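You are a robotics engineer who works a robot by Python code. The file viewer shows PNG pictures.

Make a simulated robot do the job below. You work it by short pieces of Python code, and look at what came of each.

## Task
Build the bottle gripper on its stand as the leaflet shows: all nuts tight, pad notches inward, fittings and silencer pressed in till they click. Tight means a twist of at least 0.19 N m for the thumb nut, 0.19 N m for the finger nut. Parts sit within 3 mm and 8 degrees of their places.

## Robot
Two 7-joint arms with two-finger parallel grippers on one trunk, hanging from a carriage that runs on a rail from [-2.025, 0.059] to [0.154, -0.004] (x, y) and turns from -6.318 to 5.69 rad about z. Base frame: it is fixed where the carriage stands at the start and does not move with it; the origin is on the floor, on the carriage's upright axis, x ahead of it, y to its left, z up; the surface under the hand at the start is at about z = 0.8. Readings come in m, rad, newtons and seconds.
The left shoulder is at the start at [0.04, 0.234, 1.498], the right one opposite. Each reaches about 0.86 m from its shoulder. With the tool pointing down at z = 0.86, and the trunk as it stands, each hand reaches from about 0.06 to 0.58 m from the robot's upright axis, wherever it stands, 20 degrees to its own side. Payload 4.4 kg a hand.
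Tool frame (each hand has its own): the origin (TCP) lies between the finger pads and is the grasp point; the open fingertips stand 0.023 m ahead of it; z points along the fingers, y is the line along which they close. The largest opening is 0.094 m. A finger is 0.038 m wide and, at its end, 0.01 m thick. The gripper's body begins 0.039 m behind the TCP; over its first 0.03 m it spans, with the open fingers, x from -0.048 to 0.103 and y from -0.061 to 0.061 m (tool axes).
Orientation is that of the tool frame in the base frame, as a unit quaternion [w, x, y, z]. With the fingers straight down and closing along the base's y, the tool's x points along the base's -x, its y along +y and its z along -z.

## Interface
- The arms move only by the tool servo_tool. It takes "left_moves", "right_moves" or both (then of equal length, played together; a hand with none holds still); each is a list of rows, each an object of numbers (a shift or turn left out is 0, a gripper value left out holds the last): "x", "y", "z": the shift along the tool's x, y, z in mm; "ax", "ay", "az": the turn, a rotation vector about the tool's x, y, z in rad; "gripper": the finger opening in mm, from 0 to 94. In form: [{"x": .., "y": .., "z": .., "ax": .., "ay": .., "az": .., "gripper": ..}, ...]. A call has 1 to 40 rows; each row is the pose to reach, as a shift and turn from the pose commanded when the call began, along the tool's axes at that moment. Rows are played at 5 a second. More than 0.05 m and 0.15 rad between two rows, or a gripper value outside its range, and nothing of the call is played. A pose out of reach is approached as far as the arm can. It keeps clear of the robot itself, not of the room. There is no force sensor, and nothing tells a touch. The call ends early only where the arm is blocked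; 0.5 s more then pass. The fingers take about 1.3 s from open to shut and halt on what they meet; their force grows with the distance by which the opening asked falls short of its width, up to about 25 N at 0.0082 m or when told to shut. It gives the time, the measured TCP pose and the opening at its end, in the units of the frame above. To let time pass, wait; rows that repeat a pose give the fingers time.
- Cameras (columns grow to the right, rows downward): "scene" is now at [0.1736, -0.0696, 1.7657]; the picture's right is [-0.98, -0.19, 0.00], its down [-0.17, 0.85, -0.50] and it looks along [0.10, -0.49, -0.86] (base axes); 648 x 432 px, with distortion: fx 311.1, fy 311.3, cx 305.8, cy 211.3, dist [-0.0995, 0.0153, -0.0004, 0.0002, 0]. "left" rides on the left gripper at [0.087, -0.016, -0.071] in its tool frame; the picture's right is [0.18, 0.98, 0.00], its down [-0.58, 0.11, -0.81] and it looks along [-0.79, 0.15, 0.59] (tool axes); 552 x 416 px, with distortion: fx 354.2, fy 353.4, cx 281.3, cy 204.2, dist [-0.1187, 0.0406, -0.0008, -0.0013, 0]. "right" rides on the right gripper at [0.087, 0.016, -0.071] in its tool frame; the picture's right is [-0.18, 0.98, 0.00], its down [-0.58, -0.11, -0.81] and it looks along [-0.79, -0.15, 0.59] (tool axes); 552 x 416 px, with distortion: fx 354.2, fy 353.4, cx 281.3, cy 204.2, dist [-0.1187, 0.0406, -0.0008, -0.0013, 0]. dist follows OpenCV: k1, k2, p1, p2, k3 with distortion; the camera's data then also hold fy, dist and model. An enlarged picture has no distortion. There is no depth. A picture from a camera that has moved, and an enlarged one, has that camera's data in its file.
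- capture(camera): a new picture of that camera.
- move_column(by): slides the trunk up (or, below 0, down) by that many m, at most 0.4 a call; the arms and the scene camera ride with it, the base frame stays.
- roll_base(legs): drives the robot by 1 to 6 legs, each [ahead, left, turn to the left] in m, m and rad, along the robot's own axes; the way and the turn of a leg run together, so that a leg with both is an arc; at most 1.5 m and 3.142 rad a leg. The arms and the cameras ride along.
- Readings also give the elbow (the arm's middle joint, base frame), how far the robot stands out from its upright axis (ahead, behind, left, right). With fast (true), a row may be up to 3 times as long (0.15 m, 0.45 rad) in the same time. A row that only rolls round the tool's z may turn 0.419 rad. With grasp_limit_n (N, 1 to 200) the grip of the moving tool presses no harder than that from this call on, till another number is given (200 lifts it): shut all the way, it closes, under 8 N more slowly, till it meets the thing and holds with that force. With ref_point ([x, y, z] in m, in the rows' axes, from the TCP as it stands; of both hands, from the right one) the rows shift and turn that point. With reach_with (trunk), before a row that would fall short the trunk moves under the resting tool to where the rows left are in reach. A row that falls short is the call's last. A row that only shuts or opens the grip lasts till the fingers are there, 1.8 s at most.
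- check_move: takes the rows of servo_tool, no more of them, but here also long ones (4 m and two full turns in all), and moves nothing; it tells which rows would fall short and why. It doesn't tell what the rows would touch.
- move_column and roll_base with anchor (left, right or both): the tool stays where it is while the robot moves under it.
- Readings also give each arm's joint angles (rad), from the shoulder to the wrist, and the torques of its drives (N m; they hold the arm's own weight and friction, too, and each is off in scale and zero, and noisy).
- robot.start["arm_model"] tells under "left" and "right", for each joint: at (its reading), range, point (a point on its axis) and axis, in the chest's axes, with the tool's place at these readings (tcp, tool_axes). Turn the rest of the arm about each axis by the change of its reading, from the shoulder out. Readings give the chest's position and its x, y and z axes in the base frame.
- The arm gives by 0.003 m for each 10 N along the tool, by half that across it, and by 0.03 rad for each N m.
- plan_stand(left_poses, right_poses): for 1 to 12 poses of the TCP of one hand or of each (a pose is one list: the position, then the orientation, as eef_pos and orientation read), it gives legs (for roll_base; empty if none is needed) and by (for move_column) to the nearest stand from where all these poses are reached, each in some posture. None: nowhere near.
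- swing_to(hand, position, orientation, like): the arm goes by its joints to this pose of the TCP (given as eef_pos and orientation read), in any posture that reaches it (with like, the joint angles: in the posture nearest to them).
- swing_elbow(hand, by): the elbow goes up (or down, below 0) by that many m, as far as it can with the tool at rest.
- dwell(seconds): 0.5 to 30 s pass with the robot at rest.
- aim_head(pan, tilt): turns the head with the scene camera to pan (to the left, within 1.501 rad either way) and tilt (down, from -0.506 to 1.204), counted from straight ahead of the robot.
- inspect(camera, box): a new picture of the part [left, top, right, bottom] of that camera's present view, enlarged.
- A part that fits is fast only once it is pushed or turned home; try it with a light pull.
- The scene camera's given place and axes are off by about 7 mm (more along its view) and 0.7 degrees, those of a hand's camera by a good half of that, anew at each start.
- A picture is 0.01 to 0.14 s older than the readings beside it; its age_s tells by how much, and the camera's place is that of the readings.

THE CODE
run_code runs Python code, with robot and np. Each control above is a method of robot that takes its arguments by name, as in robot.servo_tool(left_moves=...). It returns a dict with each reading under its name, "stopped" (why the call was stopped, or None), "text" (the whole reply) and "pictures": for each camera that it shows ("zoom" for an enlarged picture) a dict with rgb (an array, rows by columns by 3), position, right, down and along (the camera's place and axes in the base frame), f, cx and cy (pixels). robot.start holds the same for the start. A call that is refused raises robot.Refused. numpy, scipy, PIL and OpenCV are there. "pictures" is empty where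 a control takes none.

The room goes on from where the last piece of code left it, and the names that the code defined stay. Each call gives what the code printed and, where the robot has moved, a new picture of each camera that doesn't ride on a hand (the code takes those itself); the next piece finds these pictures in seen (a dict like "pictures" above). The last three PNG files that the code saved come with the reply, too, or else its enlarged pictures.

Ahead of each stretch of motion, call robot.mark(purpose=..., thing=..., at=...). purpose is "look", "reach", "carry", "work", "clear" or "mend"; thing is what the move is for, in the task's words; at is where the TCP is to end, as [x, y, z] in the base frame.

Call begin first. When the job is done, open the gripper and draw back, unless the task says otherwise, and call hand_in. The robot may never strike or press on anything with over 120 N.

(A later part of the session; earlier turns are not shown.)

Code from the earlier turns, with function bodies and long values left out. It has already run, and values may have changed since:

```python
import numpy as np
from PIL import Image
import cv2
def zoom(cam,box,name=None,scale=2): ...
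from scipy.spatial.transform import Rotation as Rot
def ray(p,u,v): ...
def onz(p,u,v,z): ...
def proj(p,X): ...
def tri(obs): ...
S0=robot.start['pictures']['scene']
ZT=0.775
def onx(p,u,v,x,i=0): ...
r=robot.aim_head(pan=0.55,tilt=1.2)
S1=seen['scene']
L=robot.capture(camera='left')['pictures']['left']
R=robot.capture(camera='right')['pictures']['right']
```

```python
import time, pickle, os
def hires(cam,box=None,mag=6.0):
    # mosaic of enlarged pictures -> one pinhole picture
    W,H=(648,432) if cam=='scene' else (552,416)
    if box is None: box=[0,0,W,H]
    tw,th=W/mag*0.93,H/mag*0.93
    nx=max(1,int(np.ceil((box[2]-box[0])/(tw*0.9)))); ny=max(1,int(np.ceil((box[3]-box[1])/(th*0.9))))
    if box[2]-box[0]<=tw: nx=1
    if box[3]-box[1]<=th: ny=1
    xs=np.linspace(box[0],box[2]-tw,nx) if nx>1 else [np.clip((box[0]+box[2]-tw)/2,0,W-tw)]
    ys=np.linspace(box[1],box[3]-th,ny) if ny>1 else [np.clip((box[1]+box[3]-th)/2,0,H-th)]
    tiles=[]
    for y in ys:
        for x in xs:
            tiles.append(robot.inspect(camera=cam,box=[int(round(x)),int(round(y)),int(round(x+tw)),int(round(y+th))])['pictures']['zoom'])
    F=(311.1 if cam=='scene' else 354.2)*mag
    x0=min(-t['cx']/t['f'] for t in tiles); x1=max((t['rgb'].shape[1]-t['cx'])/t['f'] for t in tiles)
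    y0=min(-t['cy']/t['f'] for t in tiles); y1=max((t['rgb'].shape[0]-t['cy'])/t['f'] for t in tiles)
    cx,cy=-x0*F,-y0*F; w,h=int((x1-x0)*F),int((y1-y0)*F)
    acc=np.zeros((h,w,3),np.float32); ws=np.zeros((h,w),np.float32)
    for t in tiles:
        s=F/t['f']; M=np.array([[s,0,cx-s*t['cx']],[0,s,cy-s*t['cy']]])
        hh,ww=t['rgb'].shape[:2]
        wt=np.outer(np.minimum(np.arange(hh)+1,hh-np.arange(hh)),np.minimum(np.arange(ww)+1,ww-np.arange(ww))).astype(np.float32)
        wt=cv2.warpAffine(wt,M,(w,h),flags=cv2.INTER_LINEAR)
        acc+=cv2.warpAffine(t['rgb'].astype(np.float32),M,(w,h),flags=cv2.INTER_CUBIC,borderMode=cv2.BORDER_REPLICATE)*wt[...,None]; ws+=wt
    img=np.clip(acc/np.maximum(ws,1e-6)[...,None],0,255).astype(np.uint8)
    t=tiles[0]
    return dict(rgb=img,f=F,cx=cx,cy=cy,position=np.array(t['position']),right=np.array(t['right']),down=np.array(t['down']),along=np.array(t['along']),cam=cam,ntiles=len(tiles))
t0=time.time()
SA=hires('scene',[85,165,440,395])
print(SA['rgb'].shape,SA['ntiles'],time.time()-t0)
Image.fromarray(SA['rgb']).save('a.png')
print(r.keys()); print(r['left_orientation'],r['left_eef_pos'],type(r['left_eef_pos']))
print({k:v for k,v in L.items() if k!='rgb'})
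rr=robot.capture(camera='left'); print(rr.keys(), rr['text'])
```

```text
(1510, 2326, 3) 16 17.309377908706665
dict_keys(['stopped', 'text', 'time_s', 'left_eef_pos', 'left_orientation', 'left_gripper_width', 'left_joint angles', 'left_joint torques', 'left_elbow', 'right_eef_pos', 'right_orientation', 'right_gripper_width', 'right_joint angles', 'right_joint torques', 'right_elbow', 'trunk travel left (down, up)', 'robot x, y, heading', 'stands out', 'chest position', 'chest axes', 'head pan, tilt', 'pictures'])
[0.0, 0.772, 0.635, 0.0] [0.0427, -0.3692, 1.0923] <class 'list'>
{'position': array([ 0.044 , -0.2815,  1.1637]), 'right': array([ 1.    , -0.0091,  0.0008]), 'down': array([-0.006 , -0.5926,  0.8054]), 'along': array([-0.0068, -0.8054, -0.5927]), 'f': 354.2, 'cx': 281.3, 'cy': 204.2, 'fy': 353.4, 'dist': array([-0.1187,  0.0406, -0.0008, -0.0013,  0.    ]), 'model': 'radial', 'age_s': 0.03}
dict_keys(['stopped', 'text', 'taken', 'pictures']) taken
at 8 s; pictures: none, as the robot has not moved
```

View /workdir/runs/start0/a.png

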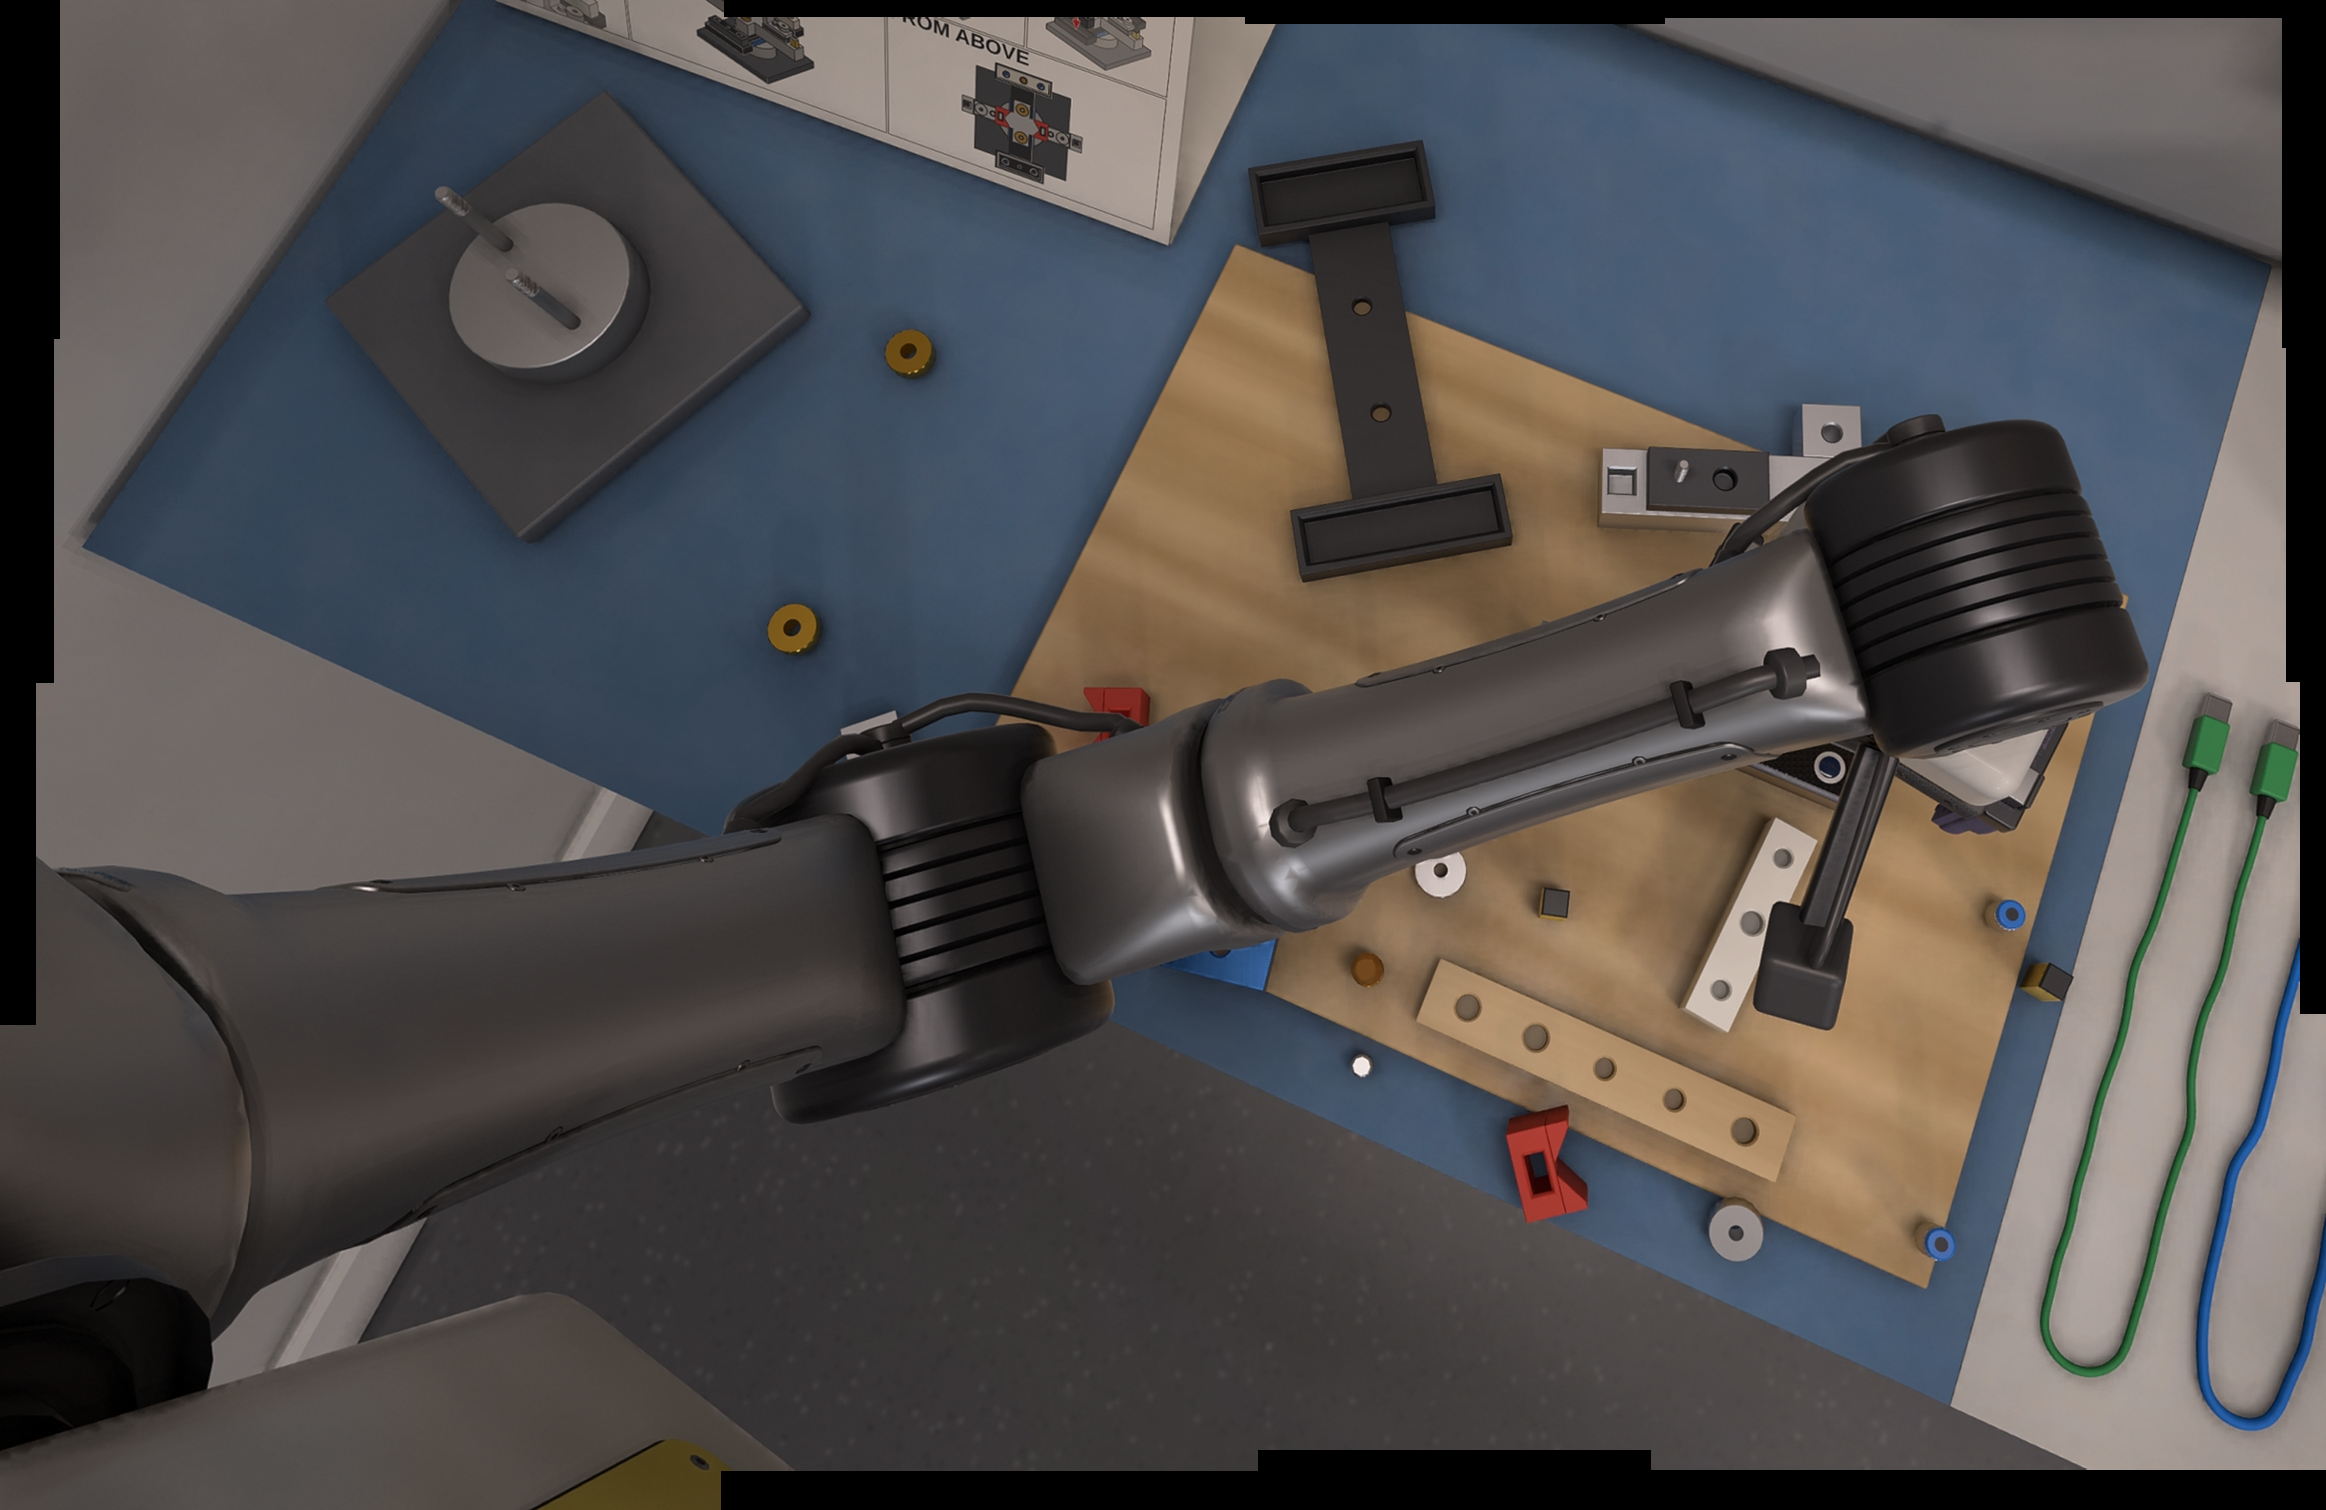

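```python
print(sorted(os.listdir('.'))[:60])
im=Image.open('003_zoom.png'); print(im.info)
LA=hires('left',[0,0,552,290],mag=4)
print(LA['rgb'].shape,LA['ntiles'])
Image.fromarray(LA['rgb']).save('big.png')
```

```text
['.link', '.mark', '.new', '.shown', 'a.png', 'b.png', 'c.png', 'now.json', 'pics', 'printed.txt']
Traceback (most recent call last):
  File "code9", line 2, in <module>
    im=Image.open('003_zoom.png'); print(im.info)
FileNotFoundError: [Errno 2] No such file or directory: '003_zoom.png'
at 8 s; pictures: none, as the robot has not moved
```

View /workdir/runs/start0/big.png

```text
The path /workdir/runs/start0/big.png does not exist. Please provide a valid path.
```

```python
print(sorted(os.listdir('pics'))[:60])
LA=hires('left',[0,0,552,290],mag=4)
print(LA['rgb'].shape,LA['ntiles'])
Image.fromarray(LA['rgb']).save('big.png')
```

```text
['000_left.json', '000_left.png', '000_right.json', '000_right.png', '000_scene.json', '000_scene.png', '001_scene.json', '001_scene.png', '002_zoom.json', '002_zoom.png', '003_zoom.json', '003_zoom.png', '004_zoom.json', '004_zoom.png', '005_zoom.json', '005_zoom.png', '006_zoom.json', '006_zoom.png', '007_zoom.json', '007_zoom.png', '008_zoom.json', '008_zoom.png', '009_zoom.json', '009_zoom.png', '010_left.json', '010_left.png', '011_right.json', '011_right.png', '012_zoom.json', '012_zoom.png', '013_zoom.json', '013_zoom.png', '014_zoom.json', '014_zoom.png', '017_scene.json', '017_scene.png', '018_zoom.json', '018_zoom.png', '019_zoom.json', '019_zoom.png', '020_left.json', '020_left.png', '021_right.json', '021_right.png', '022_zoom.json', '022_zoom.png', '023_zoom.json', '023_zoom.png', '024_zoom.json', '024_zoom.png', '025_zoom.json', '025_zoom.png', '026_zoom.json', '026_zoom.png', '027_zoom.json', '027_zoom.png',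 '028_zoom.json', '028_zoom.png', '029_zoom.json', '029_zoom.png']
(1271, 2402, 3) 20
at 8 s; pictures: none, as the robot has not moved
```

View /workdir/runs/start0/big.png

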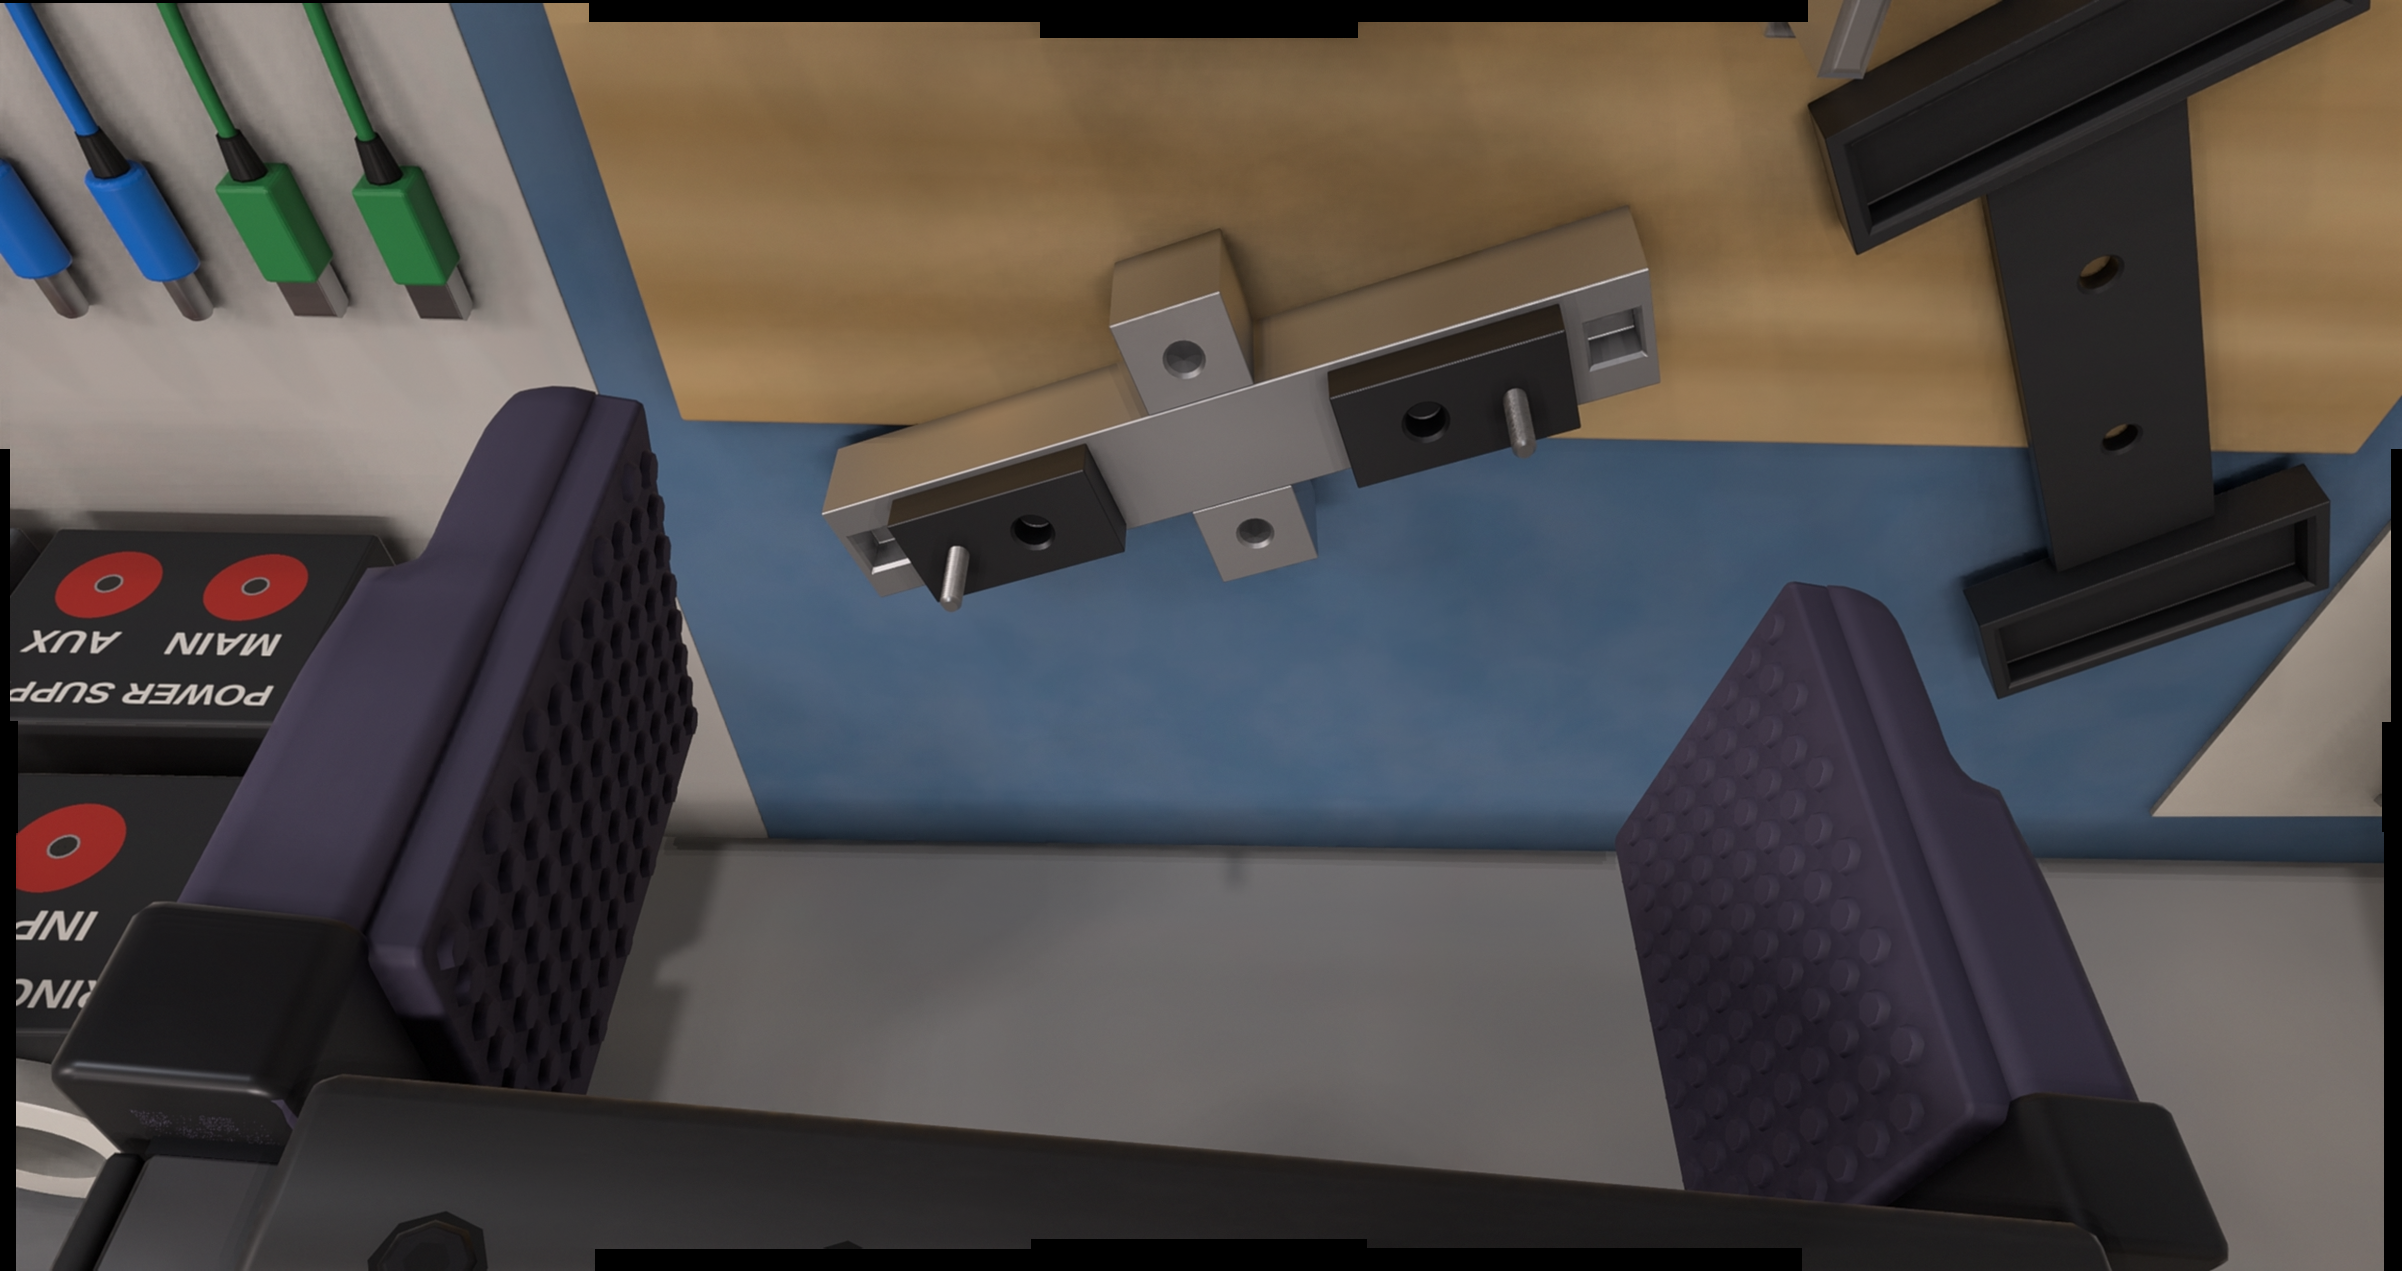

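```python
import json
from scipy.optimize import least_squares
print(open('pics/012_zoom.json').read())
def loadpic(n,cam,scale=1):
    j=json.load(open(f'pics/{n}.json')); j={k:(np.array(v) if isinstance(v,list) else v) for k,v in j.items()}
    j['rgb']=np.array(Image.open(f'pics/{n}.png').convert('RGB')); j['cam']=cam
    if scale!=1:
        j['rgb']=cv2.resize(j['rgb'],None,fx=scale,fy=scale,interpolation=cv2.INTER_CUBIC); j['f']*=scale; j['cx']=(j['cx']+.5)*scale-.5; j['cy']=(j['cy']+.5)*scale-.5
    return j
```

```text
{"position": [0.1736, -0.0696, 1.7657], "right": [-0.9813, -0.1923, 0.0], "down": [-0.1663, 0.8484, -0.5026], "along": [0.0967, -0.4932, -0.8645], "f": 1828.1, "cx": -24.8, "cy": -61.3, "age_s": 0.025}
at 8 s; pictures: none, as the robot has not moved
```

```python
V={}
V['s12']=loadpic('012_zoom','scene',2); V['s13']=loadpic('013_zoom','scene',2); V['s14']=loadpic('014_zoom','scene',2)
V['s3']=loadpic('003_zoom','scene'); V['s4']=loadpic('004_zoom','scene')
V['r11']=loadpic('011_right','right'); V['l10']=loadpic('010_left','left')
V['SA']=SA; V['LA']=LA
OBS={}  # name -> list of (view,u,v,sigma_px)
def add(view,sig=2,**kw):
    for n,(u,v) in kw.items():
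        OBS.setdefault(n,[]); OBS[n]=[o for o in OBS[n] if o[0]!=view]+[(view,u,v,sig)]
add('s12',c_lnp=(694,407),c_lnm=(797,395),c_hn=(731,350),c_hf=(683,150),c_lfp=(621,108),c_lfm=(722,98),c_pf=(278,239),c_pn=(299,349),c_mf=(1102,152),c_mn=(1134,257),c_sp=(437,230),c_dp=(511,252),c_dm=(915,208),c_sm=(1019,166),c_pnb=(292,390),c_slp1=(382,319),c_slp2=(600,294),c_slp3=(582,197),c_lnpb=(672,445))
add('LA',c_lnp=(1220,292),c_lnm=(1111,326),c_hn=(1184,359),c_hf=(1255,532),c_lfp=(1317,556),c_lfm=(1225,581),c_pn=(1648,269),c_pf=(1660,382),c_mn=(823,514),c_mf=(882,597),c_sp=(1523,449),c_dp=(1426,421),c_dm=(1032,531),c_sm=(951,603),c_pnb=(1629,206),c_slp1=(1564,331),c_slp2=(1332,399),c_slp3=(1359,487),c_lnpb=(1220,230),
    h_hn=(2101,273),h_hf=(2121,437),mat_fp=(2357,452),h_nmf=(1857,254),h_nmn=(1826,137),h_nmnb=(1808,104),h_fmf=(1998,698),h_fmn=(1981,627),h_fpf=(2328,587),h_fpn=(2329,501),h_fmnb=(1963,591))
add('SA',c_lfp=(1803,404),c_lfm=(1860,406),c_hf=(1832,432),c_pf=(1603,449),c_pn=(1601,512),c_sp=(1684,466),c_dp=(1724,479),c_pnb=(1598,527),
    h_hn=(1381,412),h_hf=(1361,306),mat_fp=(1237,245),h_nmf=(1499,474),h_nmn=(1511,535),h_nmnb=(1511,545),h_fmf=(1422,141),h_fmn=(1434,203),h_fpf=(1249,168),h_fpn=(1258,231),h_fmnb=(1435,217),
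    st_a=(443,193),st_b=(513,275),st_c1=(604,91),st_c2=(326,301),st_c3=(521,536),st_c4=(802,304),nut1=(908,351),nut2=(792,628),bench_fl=(83,546),
    rk1=(1467,1007),rk5=(1744,1130),m_h1=(1783,857),m_h2=(1751,923),m_h3=(1720,989),fn1=(1440,870),fn2=(1736,1233),sen1=(1555,902),pin2=(1361,1066),sil=(1367,968))
add('s14',st_a=(501,237),st_b=(638,348),st_c1=(723,80),st_c2=(278,483),st_c3=(664,816),st_c4=(1104,367))
add('s13',rk1=(460,421),rk5=(1004,557),m_h1=(974,46),m_h2=(943,171),m_h3=(912,299),fn1=(364,179),fn2=(1026,748),sen1=(587,191),pin2=(285,563),sil=(268,367))
add('s4',1,nut1=(457,152),nut2=(422,276),bench_fl=(85,295))
add('r11',1,nut1=(851-552,127))
add('l10',1,nut2=(34,27))
DEL={'scene':np.zeros(6),'left':np.zeros(6),'right':np.zeros(6)}
def corr(p,d=None,e=None):
    d=DEL[p['cam']] if d is None else d
    Rm=np.stack([p['right'],p['down'],p['along']],1).astype(float)
    U,_,Vt=np.linalg.svd(Rm); Rm=U@Vt
    pos=np.array(p['position'])+Rm@d[:3]; R2=Rm@Rot.from_rotvec(d[3:]).as_matrix()
    if e is not None:
        pos=pos+e[:3]; R2=Rot.from_rotvec(e[3:]).as_matrix()@R2
    q=dict(p); q.update(position=pos,right=R2[:,0],down=R2[:,1],along=R2[:,2]); return q
PTS={}
def BA(verbose=True):
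    names=[n for n in OBS if len(OBS[n])>=2]
    X0=[PTS.get(n,tri([(V[v],u,w) for v,u,w,s in OBS[n]])[0]) for n in names]
    cams=['scene','left','right']
    def f(x):
        D={c:x[6*i:6*i+6] for i,c in enumerate(cams)}
        C={v:corr(V[v],D[V[v]['cam']]) for v in V}
        res=[x[0:3]/0.005,x[3:6]/0.008,x[6:9]/0.003,x[9:12]/0.005,x[12:15]/0.003,x[15:18]/0.005]
        for i,n in enumerate(names):
            X=x[18+3*i:21+3*i]
            for v,u,w,s in OBS[n]: res.append((proj(C[v],X)[0]-[u,w])/s)
        return np.concatenate(res)
    s=least_squares(f,np.concatenate([np.zeros(18),np.ravel(X0)]),loss='soft_l1',x_scale=0.001)
    for i,c in enumerate(cams): DEL[c]=s.x[6*i:6*i+6]
    for i,n in enumerate(names): PTS[n]=s.x[18+3*i:21+3*i]
    if verbose:
        print({c:(DEL[c]*1000).round(1) for c in cams})
        for n in names: print(n,PTS[n],[float(np.linalg.norm(proj(corr(V[v]),PTS[n])[0]-[u,w]).round(1)) for v,u,w,s in OBS[n]])
BA()
```

```text
{'scene': array([ 10.3,   1.9,  13.4,  -4.6,   0.1, -10.4]), 'left': array([-0.8, -1.2, -1.2, -0.8, -4.5, -4.2]), 'right': array([ 1. , -0.1, -0.1,  0.1,  1.3,  0.3])}
c_lnp [ 0.0392 -0.4731  0.8394] [1.8, 1.5]
c_lnm [ 0.0118 -0.4838  0.8362] [0.2, 0.2]
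c_hn [ 0.0301 -0.4936  0.8356] [0.5, 0.5]
c_hf [ 0.0489 -0.5516  0.8337] [0.2, 0.3, 0.4]
c_lfp [ 0.0673 -0.5609  0.8335] [0.6, 0.8, 0.7]
c_lfm [ 0.0399 -0.5697  0.8342] [0.3, 0.6, 0.9]
c_pf [ 0.1548 -0.5014  0.835 ] [1.2, 0.9, 0.8]
c_pn [ 0.1444 -0.4704  0.8347] [0.3, 0.2, 0.7]
c_mf [-0.0646 -0.5729  0.8371] [0.9, 1.1]
c_mn [-0.0758 -0.5441  0.8339] [0.4, 0.5]
c_sp [ 0.1142 -0.497   0.8689] [1.9, 1.4, 0.6]
c_dp [ 0.0928 -0.5047  0.8469] [0.3, 0.3, 0.5]
c_dm [-0.0137 -0.5407  0.846 ] [1.1, 1.2]
c_sm [-0.0354 -0.5473  0.8681] [0.2, 0.2]
c_pnb [ 0.1439 -0.4694  0.8073] [1.3, 1.1, 0.3]
c_slp1 [ 0.124  -0.479   0.8467] [2.2, 1.8]
c_slp2 [ 0.068  -0.4967  0.8486] [0.6, 0.6]
c_slp3 [ 0.0764 -0.5235  0.8497] [0.6, 0.6]
c_lnpb [ 0.0392 -0.4752  0.8066] [0.6, 0.5]
h_hn [ 0.27   -0.4855  0.8121] [0.2, 0.4]
h_hf [ 0.3022 -0.5377  0.8099] [0.2, 0.4]
mat_fp [ 0.3799 -0.5481  0.8037] [0.2, 0.5]
h_nmf [ 0.1997 -0.4738  0.8225] [0.3, 0.7]
h_nmn [ 0.1835 -0.4463  0.8195] [0.2, 0.6]
h_nmnb [ 0.1823 -0.4452  0.8055] [0.1, 0.2]
h_fmf [ 0.3053 -0.6357  0.8203] [0.2, 0.4]
h_fmn [ 0.2861 -0.6036  0.8195] [0.1, 0.3]
h_fpf [ 0.3874 -0.5865  0.8202] [0.2, 0.4]
h_fpn [ 0.3687 -0.5544  0.8185] [0.3, 0.7]
h_fmnb [ 0.2852 -0.6031  0.8028] [0.1, 0.2]
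st_a [ 0.725  -0.3985  0.9076] [0.3, 0.2]
st_b [ 0.67   -0.3731  0.9085] [0.1, 0.0]
st_c1 [ 0.7426 -0.5042  0.8124] [1.0, 0.6]
st_c2 [ 0.8191 -0.3421  0.8094] [0.5, 0.3]
st_c3 [ 0.6572 -0.2682  0.8068] [1.2, 0.7]
st_c4 [ 0.5812 -0.4315  0.8103] [0.0, 0.0]
nut1 [ 0.5178 -0.4291  0.8057] [0.7, 0.4, 0.1]
nut2 [ 0.504  -0.2758  0.8085] [0.9, 0.6, 0.4]
bench_fl [ 0.8732 -0.183   0.7922] [0.2, 0.1]
rk1 [ 0.124  -0.23    0.8138] [1.3, 0.6]
rk5 [-0.0128 -0.2261  0.8124] [1.4, 0.7]
m_h1 [ 0.0092 -0.3446  0.8307] [0.6, 0.3]
m_h2 [ 0.0143 -0.3109  0.8323] [1.0, 0.5]
m_h3 [ 0.0185 -0.2786  0.8303] [1.1, 0.6]
fn1 [ 0.1581 -0.2823  0.818 ] [0.5, 0.2]
fn2 [-0.022  -0.1845  0.8121] [0.4, 0.2]
sen1 [ 0.1025 -0.2869  0.8356] [0.8, 0.4]
pin2 [ 0.1608 -0.1888  0.8137] [0.9, 0.5]
sil [ 0.1733 -0.2291  0.8361] [0.2, 0.1]
at 8 s; pictures: none, as the robot has not moved
```

```python
ST=dict(r)
def Rq(q): return Rot.from_quat([q[1],q[2],q[3],q[0]])
def qR(R): q=R.as_quat(); return [float(q[3]),float(q[0]),float(q[1]),float(q[2])]
R0=Rot.from_matrix(np.array([[1,0,0],[0,-1,0],[0,0,-1.]]))
def Ry(psi,tilt=(0,0,0)): return Rot.from_rotvec(tilt)*Rot.from_rotvec([0,0,psi])*R0
def yaw_of(R): x=R.as_matrix()[:,0]; return np.arctan2(x[1],x[0])
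D=np.radians
s3=corr(V['s3'])
PART={}
for n,(u,v,z) in dict(bl_a=(240.5,229,.812),bl_b=(236,285.5,.812),bl_c1=(221,215,.812),bl_c2=(264,217,.812),bl_c3=(258,301,.812),bl_c4=(212,298,.812),pin1=(283,178,.82),pad1=(178,203,.83),pad2=(390,354,.83),cam=(449,163,.825),f1a=(359,156,.808),f1b=(378,159,.808),f2=(73,229,.806)).items():
    PART[n]=onz(s3,u,v,z); print(n,PART[n])
for n,(u,v,z) in dict(fit1=(2011,914,.83),fit2=(1941,1244,.83),sen2=(2055,982,.835)).items():
    PART[n]=onz(corr(SA),u,v,z); print(n,PART[n])
d=PART['bl_a']-PART['bl_b']; print(np.degrees(np.arctan2(-d[1],-d[0])),np.linalg.norm(d),np.linalg.norm(PART['bl_c1']-PART['bl_c2']),np.linalg.norm(PART['bl_c3']-PART['bl_c2']))
# leaflet corners
S1c=corr(dict(S1,cam='scene')); S0c=corr(dict(S0,cam='scene'))
print('leaf TL',tri([(S0c,140,121.5),(S1c,139,77.5)]),'TR',tri([(S0c,263,138),(S1c,267,113)]),'BR',onz(corr(SA),1170,245,0.8))
poses=[[0.04,-0.522,0.835]+qR(Ry(D(18+180))),[0.785,-0.426,0.87]+qR(Ry(D(155))),[-0.125,-0.2,0.83]+qR(Ry(D(90))),[0.26,-0.245,0.93]+qR(Ry(D(85))),[0.286,-0.51,0.825]+qR(Ry(D(121))),[0.65,-0.49,0.9]+qR(Ry(D(65))),[0.72,-0.33,1.02]+qR(Ry(D(155)))]
print(robot.plan_stand(left_poses=poses)['text'])
```

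```text
bl_a [ 0.2514 -0.2746  0.812 ]
bl_b [ 0.2424 -0.2144  0.812 ]
bl_c1 [ 0.2768 -0.2853  0.812 ]
bl_c2 [ 0.2281 -0.2931  0.812 ]
bl_c3 [ 0.2153 -0.2037  0.812 ]
bl_c4 [ 0.265  -0.1966  0.812 ]
pin1 [ 0.2155 -0.3393  0.82  ]
pad1 [ 0.3254 -0.2845  0.83  ]
pad2 [ 0.0691 -0.1786  0.83  ]
cam [ 0.029  -0.3945  0.825 ]
f1a [ 0.1327 -0.3871  0.808 ]
f1b [ 0.11  -0.388  0.808]
f2 [ 0.4391 -0.2372  0.806 ]
fit1 [-0.0975 -0.3583  0.83  ]
fit2 [-0.1044 -0.2133  0.83  ]
sen2 [-0.1227 -0.336   0.835 ]
98.50125741603914 0.06081062109938947 0.04929179470340718 0.09029386365701057
leaf TL (array([ 0.828, -0.683,  1.064]), [np.float64(0.001988821524640827), np.float64(0.0019888215246408438)]) TR (array([ 0.4265, -0.7085,  1.04  ]), [np.float64(0.001758231049668217), np.float64(0.001758231049668134)]) BR [ 0.415  -0.5365  0.8   ]
legs: []
by: -0.2
at 8 s; pictures: scene
```

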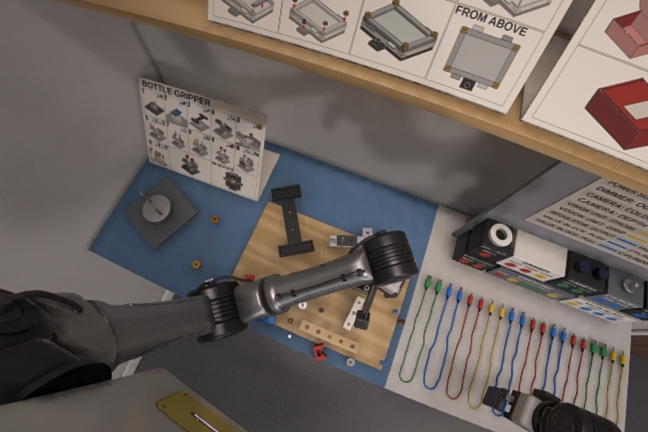

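```python
AM=robot.start['arm_model']['left']
A_at=np.array(AM['at']);A_p=np.array(AM['point']);A_ax=np.array(AM['axis']);A_ax/=np.linalg.norm(A_ax,axis=1)[:,None];A_rng=np.array(AM['range'])
def fk(q,chest=None,axes=None):
    chest=np.array(ST['chest position']) if chest is None else chest
    C=np.array(ST['chest axes']).T
    Rm=np.eye(3); t=np.zeros(3); el=None
    for i in range(7):
        Ri=Rot.from_rotvec(A_ax[i]*(q[i]-A_at[i])).as_matrix()
        t=t+Rm@(A_p[i]-Ri@A_p[i]); Rm=Rm@Ri
        if i==3: el=Rm@A_p[3]+t
    return chest+C@(Rm@np.array(AM['tcp'])+t), C@Rm@np.array(AM['tool_axes']).T, chest+C@el
def ik(p,R,q0,chest):
    def f(q):
        a,b,_=fk(q,chest)
        mid=A_rng.mean(1); hw=(A_rng[:,1]-A_rng[:,0])/2
        return np.concatenate([(a-p)*1000,Rot.from_matrix(b@R.as_matrix().T).as_rotvec()*300,0.3*((q-mid)/hw)**3])
    s=least_squares(f,np.clip(q0,A_rng[:,0]+1e-3,A_rng[:,1]-1e-3),bounds=(A_rng[:,0],A_rng[:,1]))
    return s.x,np.linalg.norm(s.fun[:6])
print(fk(np.array(ST['left_joint angles']))[0],ST['left_eef_pos'])
for dz in (-0.12,-0.16,-0.2):
    ch=np.array(ST['chest position'])+[0,0,dz]; print(dz)
    for p in poses+[[0.7,-0.386,0.93]+qR(Ry(D(155))),[0.16,-0.189,0.83]+qR(Ry(D(90))),[0.16,-0.189,0.93]+qR(Ry(D(90)))]:
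        q,e=ik(np.array(p[:3]),Rq(p[3:]),np.array([.5,.4,-.7,1.5,0,-1.5,0]),ch)
        print('  ',p[:3],q.round(2),round(e,1),fk(q,ch)[2].round(2))
```

```text
[ 0.0426 -0.3692  1.0923] [0.0427, -0.3692, 1.0923]
-0.12
   [0.04, -0.522, 0.835] [ 0.59 -0.13 -0.69  0.85  0.28 -1.39  2.68] 0.0 [ 0.26 -0.3   1.08]
   [0.785, -0.426, 0.87] [-0.02  1.22 -0.55  1.06  1.5  -0.92  0.94] 0.0 [ 0.7  -0.18  1.23]
   [-0.125, -0.2, 0.83] [ 0.46 -0.33 -1.53  1.05  0.46 -1.42  1.65] 0.0 [ 0.19 -0.21  1.07]
   [0.26, -0.245, 0.93] [ 0.56  0.79 -1.58  2.31  0.55 -1.52  1.65] 0.0 [ 0.58 -0.28  1.14]
   [0.286, -0.51, 0.825] [ 0.65  0.61 -1.27  1.38  0.88 -1.19  1.52] 0.0 [ 0.52 -0.33  1.13]
   [0.65, -0.49, 0.9] [ 0.37  1.24 -0.94  1.37  1.33 -0.99 -0.15] 0.0 [ 0.7  -0.22  1.25]
   [0.72, -0.33, 1.02] [-0.73  0.83  0.75  1.87  1.03 -1.61  1.1 ] 0.0 [ 0.68 -0.01  1.19]
   [0.7, -0.386, 0.93] [-0.56  1.02  0.28  1.63  1.07 -1.27  1.23] 0.0 [ 0.7  -0.08  1.2 ]
   [0.16, -0.189, 0.83] [ 0.23  0.44 -1.43  1.94  0.29 -1.53  1.62] 0.0 [ 0.48 -0.2   1.04]
   [0.16, -0.189, 0.93] [ 0.63  0.45 -1.76  2.23  0.55 -1.66  2.01] 0.0 [ 0.46 -0.31  1.09]
-0.16
   [0.04, -0.522, 0.835] [ 0.56 -0.11 -0.66  1.02  0.26 -1.54  2.69] 0.0 [ 0.27 -0.29  1.04]
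   [0.785, -0.426, 0.87] [-0.01  1.36 -0.67  1.19  1.62 -0.87  1.  ] 0.0 [ 0.72 -0.18  1.24]
   [-0.125, -0.2, 0.83] [ 0.54 -0.3  -1.58  1.2   0.55 -1.51  1.74] 0.0 [ 0.2  -0.24  1.04]
   [0.26, -0.245, 0.93] [ 0.71  0.8  -1.67  2.41  0.63 -1.56  1.76] 0.0 [ 0.58 -0.32  1.12]
   [0.286, -0.51, 0.825] [ 0.73  0.68 -1.33  1.51  0.94 -1.23  1.6 ] 0.0 [ 0.54 -0.34  1.11]
   [0.65, -0.49, 0.9] [ 0.4   1.32 -0.95  1.48  1.36 -1.02 -0.11] 0.0 [ 0.71 -0.22  1.24]
   [0.72, -0.33, 1.02] [-0.78  0.86  0.85  1.93  1.09 -1.68  1.13] 0.0 [ 0.69 -0.01  1.16]
   [0.7, -0.386, 0.93] [-0.6   0.99  0.42  1.71  1.07 -1.4   1.23] 0.0 [ 0.7  -0.07  1.16]
   [0.16, -0.189, 0.83] [ 0.38  0.46 -1.57  2.06  0.38 -1.59  1.77] 0.0 [ 0.48 -0.24  1.01]
   [0.16, -0.189, 0.93] [ 0.8   0.41 -1.85  2.33  0.67 -1.67  2.17] 0.0 [ 0.44 -0.36  1.08]
-0.2
   [0.04, -0.522, 0.835] [ 0.57 -0.09 -0.66  1.15  0.27 -1.66  2.72] 0.0 [ 0.28 -0.3   1.  ]
   [0.785, -0.426, 0.87] [ 0.08  1.49 -0.82  1.3   1.72 -0.83  1.03] 0.0 [ 0.73 -0.19  1.25]
   [-0.125, -0.2, 0.83] [ 0.65 -0.29 -1.63  1.32  0.67 -1.57  1.84] 0.0 [ 0.19 -0.27  1.02]
   [0.26, -0.245, 0.93] [ 0.87  0.8  -1.75  2.51  0.73 -1.59  1.86] 0.0 [ 0.57 -0.35  1.11]
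   [0.286, -0.51, 0.825] [ 0.83  0.73 -1.39  1.62  1.   -1.27  1.66] 0.0 [ 0.55 -0.35  1.1 ]
   [0.65, -0.49, 0.9] [ 0.44  1.4  -0.96  1.56  1.4  -1.07 -0.09] 0.0 [ 0.72 -0.21  1.22]
   [0.72, -0.33, 1.02] [-0.81  0.89  0.95  1.97  1.16 -1.75  1.16] 0.0 [ 0.7  -0.01  1.14]
   [0.7, -0.386, 0.93] [-0.64  1.    0.54  1.79  1.09 -1.5   1.24] 0.0 [ 0.71 -0.06  1.13]
   [0.16, -0.189, 0.83] [ 0.55  0.46 -1.7   2.17  0.49 -1.64  1.93] 0.0 [ 0.47 -0.29  1.  ]
   [0.16, -0.189, 0.93] [ 0.96  0.36 -1.9   2.42  0.79 -1.67  2.32] 0.0 [ 0.41 -0.39  1.08]
at 8 s; pictures: none, as the robot has not moved
```

```python
LOG=[]
CMD=dict(p=np.array(ST['left_eef_pos']),psi=yaw_of(Rq(ST['left_orientation'])),tilt=np.zeros(3),g=94.)
def upd(r):
    global ST
    ST=dict(r); LOG.append({k:v for k,v in r.items() if k not in('pictures','text')})
def meas():
    R=Rq(ST['left_orientation']); z=R.as_matrix()[:,2]
    return np.array(ST['left_eef_pos']),yaw_of(R),np.array([z[1],-z[0]])
def status(tag=''):
    p,psi,t=meas(); dpsi=(psi-CMD['psi']+np.pi)%(2*np.pi)-np.pi
    print(f"{tag} t={ST['time_s']} pos={p} err_mm={((p-CMD['p'])*1000).round(1)} psi={np.degrees(CMD['psi']):.1f} dpsi={np.degrees(dpsi):.2f} tilt={t.round(3)} w={ST['left_gripper_width']} q={ST['left_joint angles']} tau={ST['left_joint torques']} stop={ST['stopped']}")
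def W(p=None,psi=None,g=None,tilt=None,v=0.04,w=0.13,dz=None):
    return dict(p=p,psi=psi,g=g,tilt=tilt,v=v,w=w,dz=dz)
def plan(wps,ease=True):
    cur=np.concatenate([CMD['p'],[CMD['psi']],CMD['tilt'],[CMD['g']]]); K=[cur]; T=[0]
    for w in wps:
        n=K[-1].copy()
        if w['p'] is not None: n[:3]=w['p']
        if w['dz'] is not None: n[2]+=w['dz']
        if w['psi'] is not None: n[3]=w['psi']
        if w['tilt'] is not None: n[4:7]=w['tilt']
        if w['g'] is not None: n[7]=w['g']
        d=n-K[-1]
        T.append(T[-1]+max(np.linalg.norm(d[:3])/w['v'],np.hypot(d[3],np.linalg.norm(d[4:7]))/w['w'],abs(d[7])/16,1e-3)); K.append(n)
    K=np.array(K); T=np.array(T); Lt=T[-1]
    if ease and Lt>2.5:
        N=int(np.ceil(Lt+1.2)); st=np.ones(N); st[0]=0.5; st[-1]=0.35
        if N>4: st[-2]=0.8
    else:
        N=max(1,int(np.ceil(Lt-1e-6))); st=np.ones(N)
    s=np.cumsum(st)/st.sum()*Lt
    return np.stack([np.interp(s,T,K[:,i]) for i in range(8)],1)
def rows_of(P,grip=True):
    Rc=Ry(CMD['psi'],CMD['tilt']); rows=[]
    for k in P:
        sh=Rc.inv().apply(k[:3]-CMD['p'])*1000; rv=(Rc.inv()*Ry(k[3],k[4:7])).as_rotvec()
        row=dict(x=float(sh[0]),y=float(sh[1]),z=float(sh[2]),ax=float(rv[0]),ay=float(rv[1]),az=float(rv[2]))
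        if grip: row['gripper']=float(np.clip(k[7],0,94))
        rows.append(row)
    return rows
def play(P,quiet=False,**kw):
    for i in range(0,len(P),40):
        Q=P[i:i+40]
        r=robot.servo_tool(left_moves=rows_of(Q,grip=bool(np.any(np.abs(Q[:,7]-CMD['g'])>1e-6))),**kw); upd(r)
        k=Q[-1]; CMD.update(p=k[:3].copy(),psi=float(k[3]),tilt=k[4:7].copy(),g=float(k[7]))
        if r['stopped']:
            print('STOPPED',r['text']); status(); raise RuntimeError('stopped')
    if not quiet: status()
    return r
def go(*wps,ease=True,quiet=False,**kw): return play(plan(wps,ease),quiet,**kw)
def check(*wps):
    P=plan(wps); r=robot.check_move(left_moves=rows_of(P[np.unique(np.linspace(0,len(P)-1,min(40,len(P))).round().astype(int))])); print(len(P),r['text'])
def ex(psi): return np.array([np.cos(psi),np.sin(psi),0])
def ey(psi): return np.array([np.sin(psi),-np.cos(psi),0])
def snap(name,box=(0,0,552,290),mag=4,cam='left',save='big.png'):
    p=hires(cam,list(box),mag); p['tcp']=np.array(ST['left_eef_pos']); p['q']=ST['left_orientation']; p['w']=ST['left_gripper_width']; p['joints']=ST['left_joint angles']; V[name]=p
    if save: Image.fromarray(p['rgb']).save(save)
    print(name,p['rgb'].shape); return p
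LA['tcp']=np.array(ST['left_eef_pos']); LA['q']=ST['left_orientation']; LA['w']=0.094
bl=(PART['bl_a']+PART['bl_b'])/2
robot.mark(purpose='reach',thing='blue plate',at=[float(bl[0]),float(bl[1]),0.825])
r=robot.move_column(by=-0.12); upd(r); print(r['text'])
CMD['p']=CMD['p']+[0,0,-0.12]; status()
snap('LB');
```

```text
time_s: 9.8
left_eef_pos: [0.0435, -0.3688, 0.9735]
left_orientation: [-0.001, 0.773, 0.635, 0.0]
left_gripper_width: 0.094
left_joint angles: [0.251, -0.093, -0.723, 1.763, 0.106, -2.009, 0.768]
left_joint torques: [14.72, -10.56, 1.11, 8.55, -0.01, 0.05, -0.07]
left_elbow: [0.293, -0.1906, 1.0268]
right_eef_pos: [-0.3136, -0.2154, 0.9656]
right_orientation: [0.0, 0.773, 0.635, 0.0]
right_gripper_width: 0.0942
right_joint angles: [-0.302, 0.553, 0.206, 2.114, 0.607, -1.833, 0.127]
right_joint torques: [4.57, 7.18, 5.1, 5.15, 0.05, 0.2, -0.05]
right_elbow: [-0.2772, 0.1048, 1.0688]
trunk travel left (down, up): [-0.515, 0.255]
robot x, y, heading: [0.1449, -0.0031, -1.769]
stands out: [0.434, 0.094, 0.297, 0.509]
chest position: [0.1493, -0.0044, 1.3784]
chest axes: [[-0.1937, -0.9811, 0.0], [0.9811, -0.1937, 0.0], [0.0, 0.0, 1.0]]
head pan, tilt: [0.552, 1.201]
 t=9.8 pos=[ 0.0435 -0.3688  0.9735] err_mm=[0.8 0.4 1.2] psi=78.9 dpsi=-0.07 tilt=[0.002 0.001] w=0.094 q=[0.251, -0.093, -0.723, 1.763, 0.106, -2.009, 0.768] tau=[14.72, -10.56, 1.11, 8.55, -0.01, 0.05, -0.07] stop=None
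LB (1271, 2402, 3)
at 10 s; pictures: scene
```

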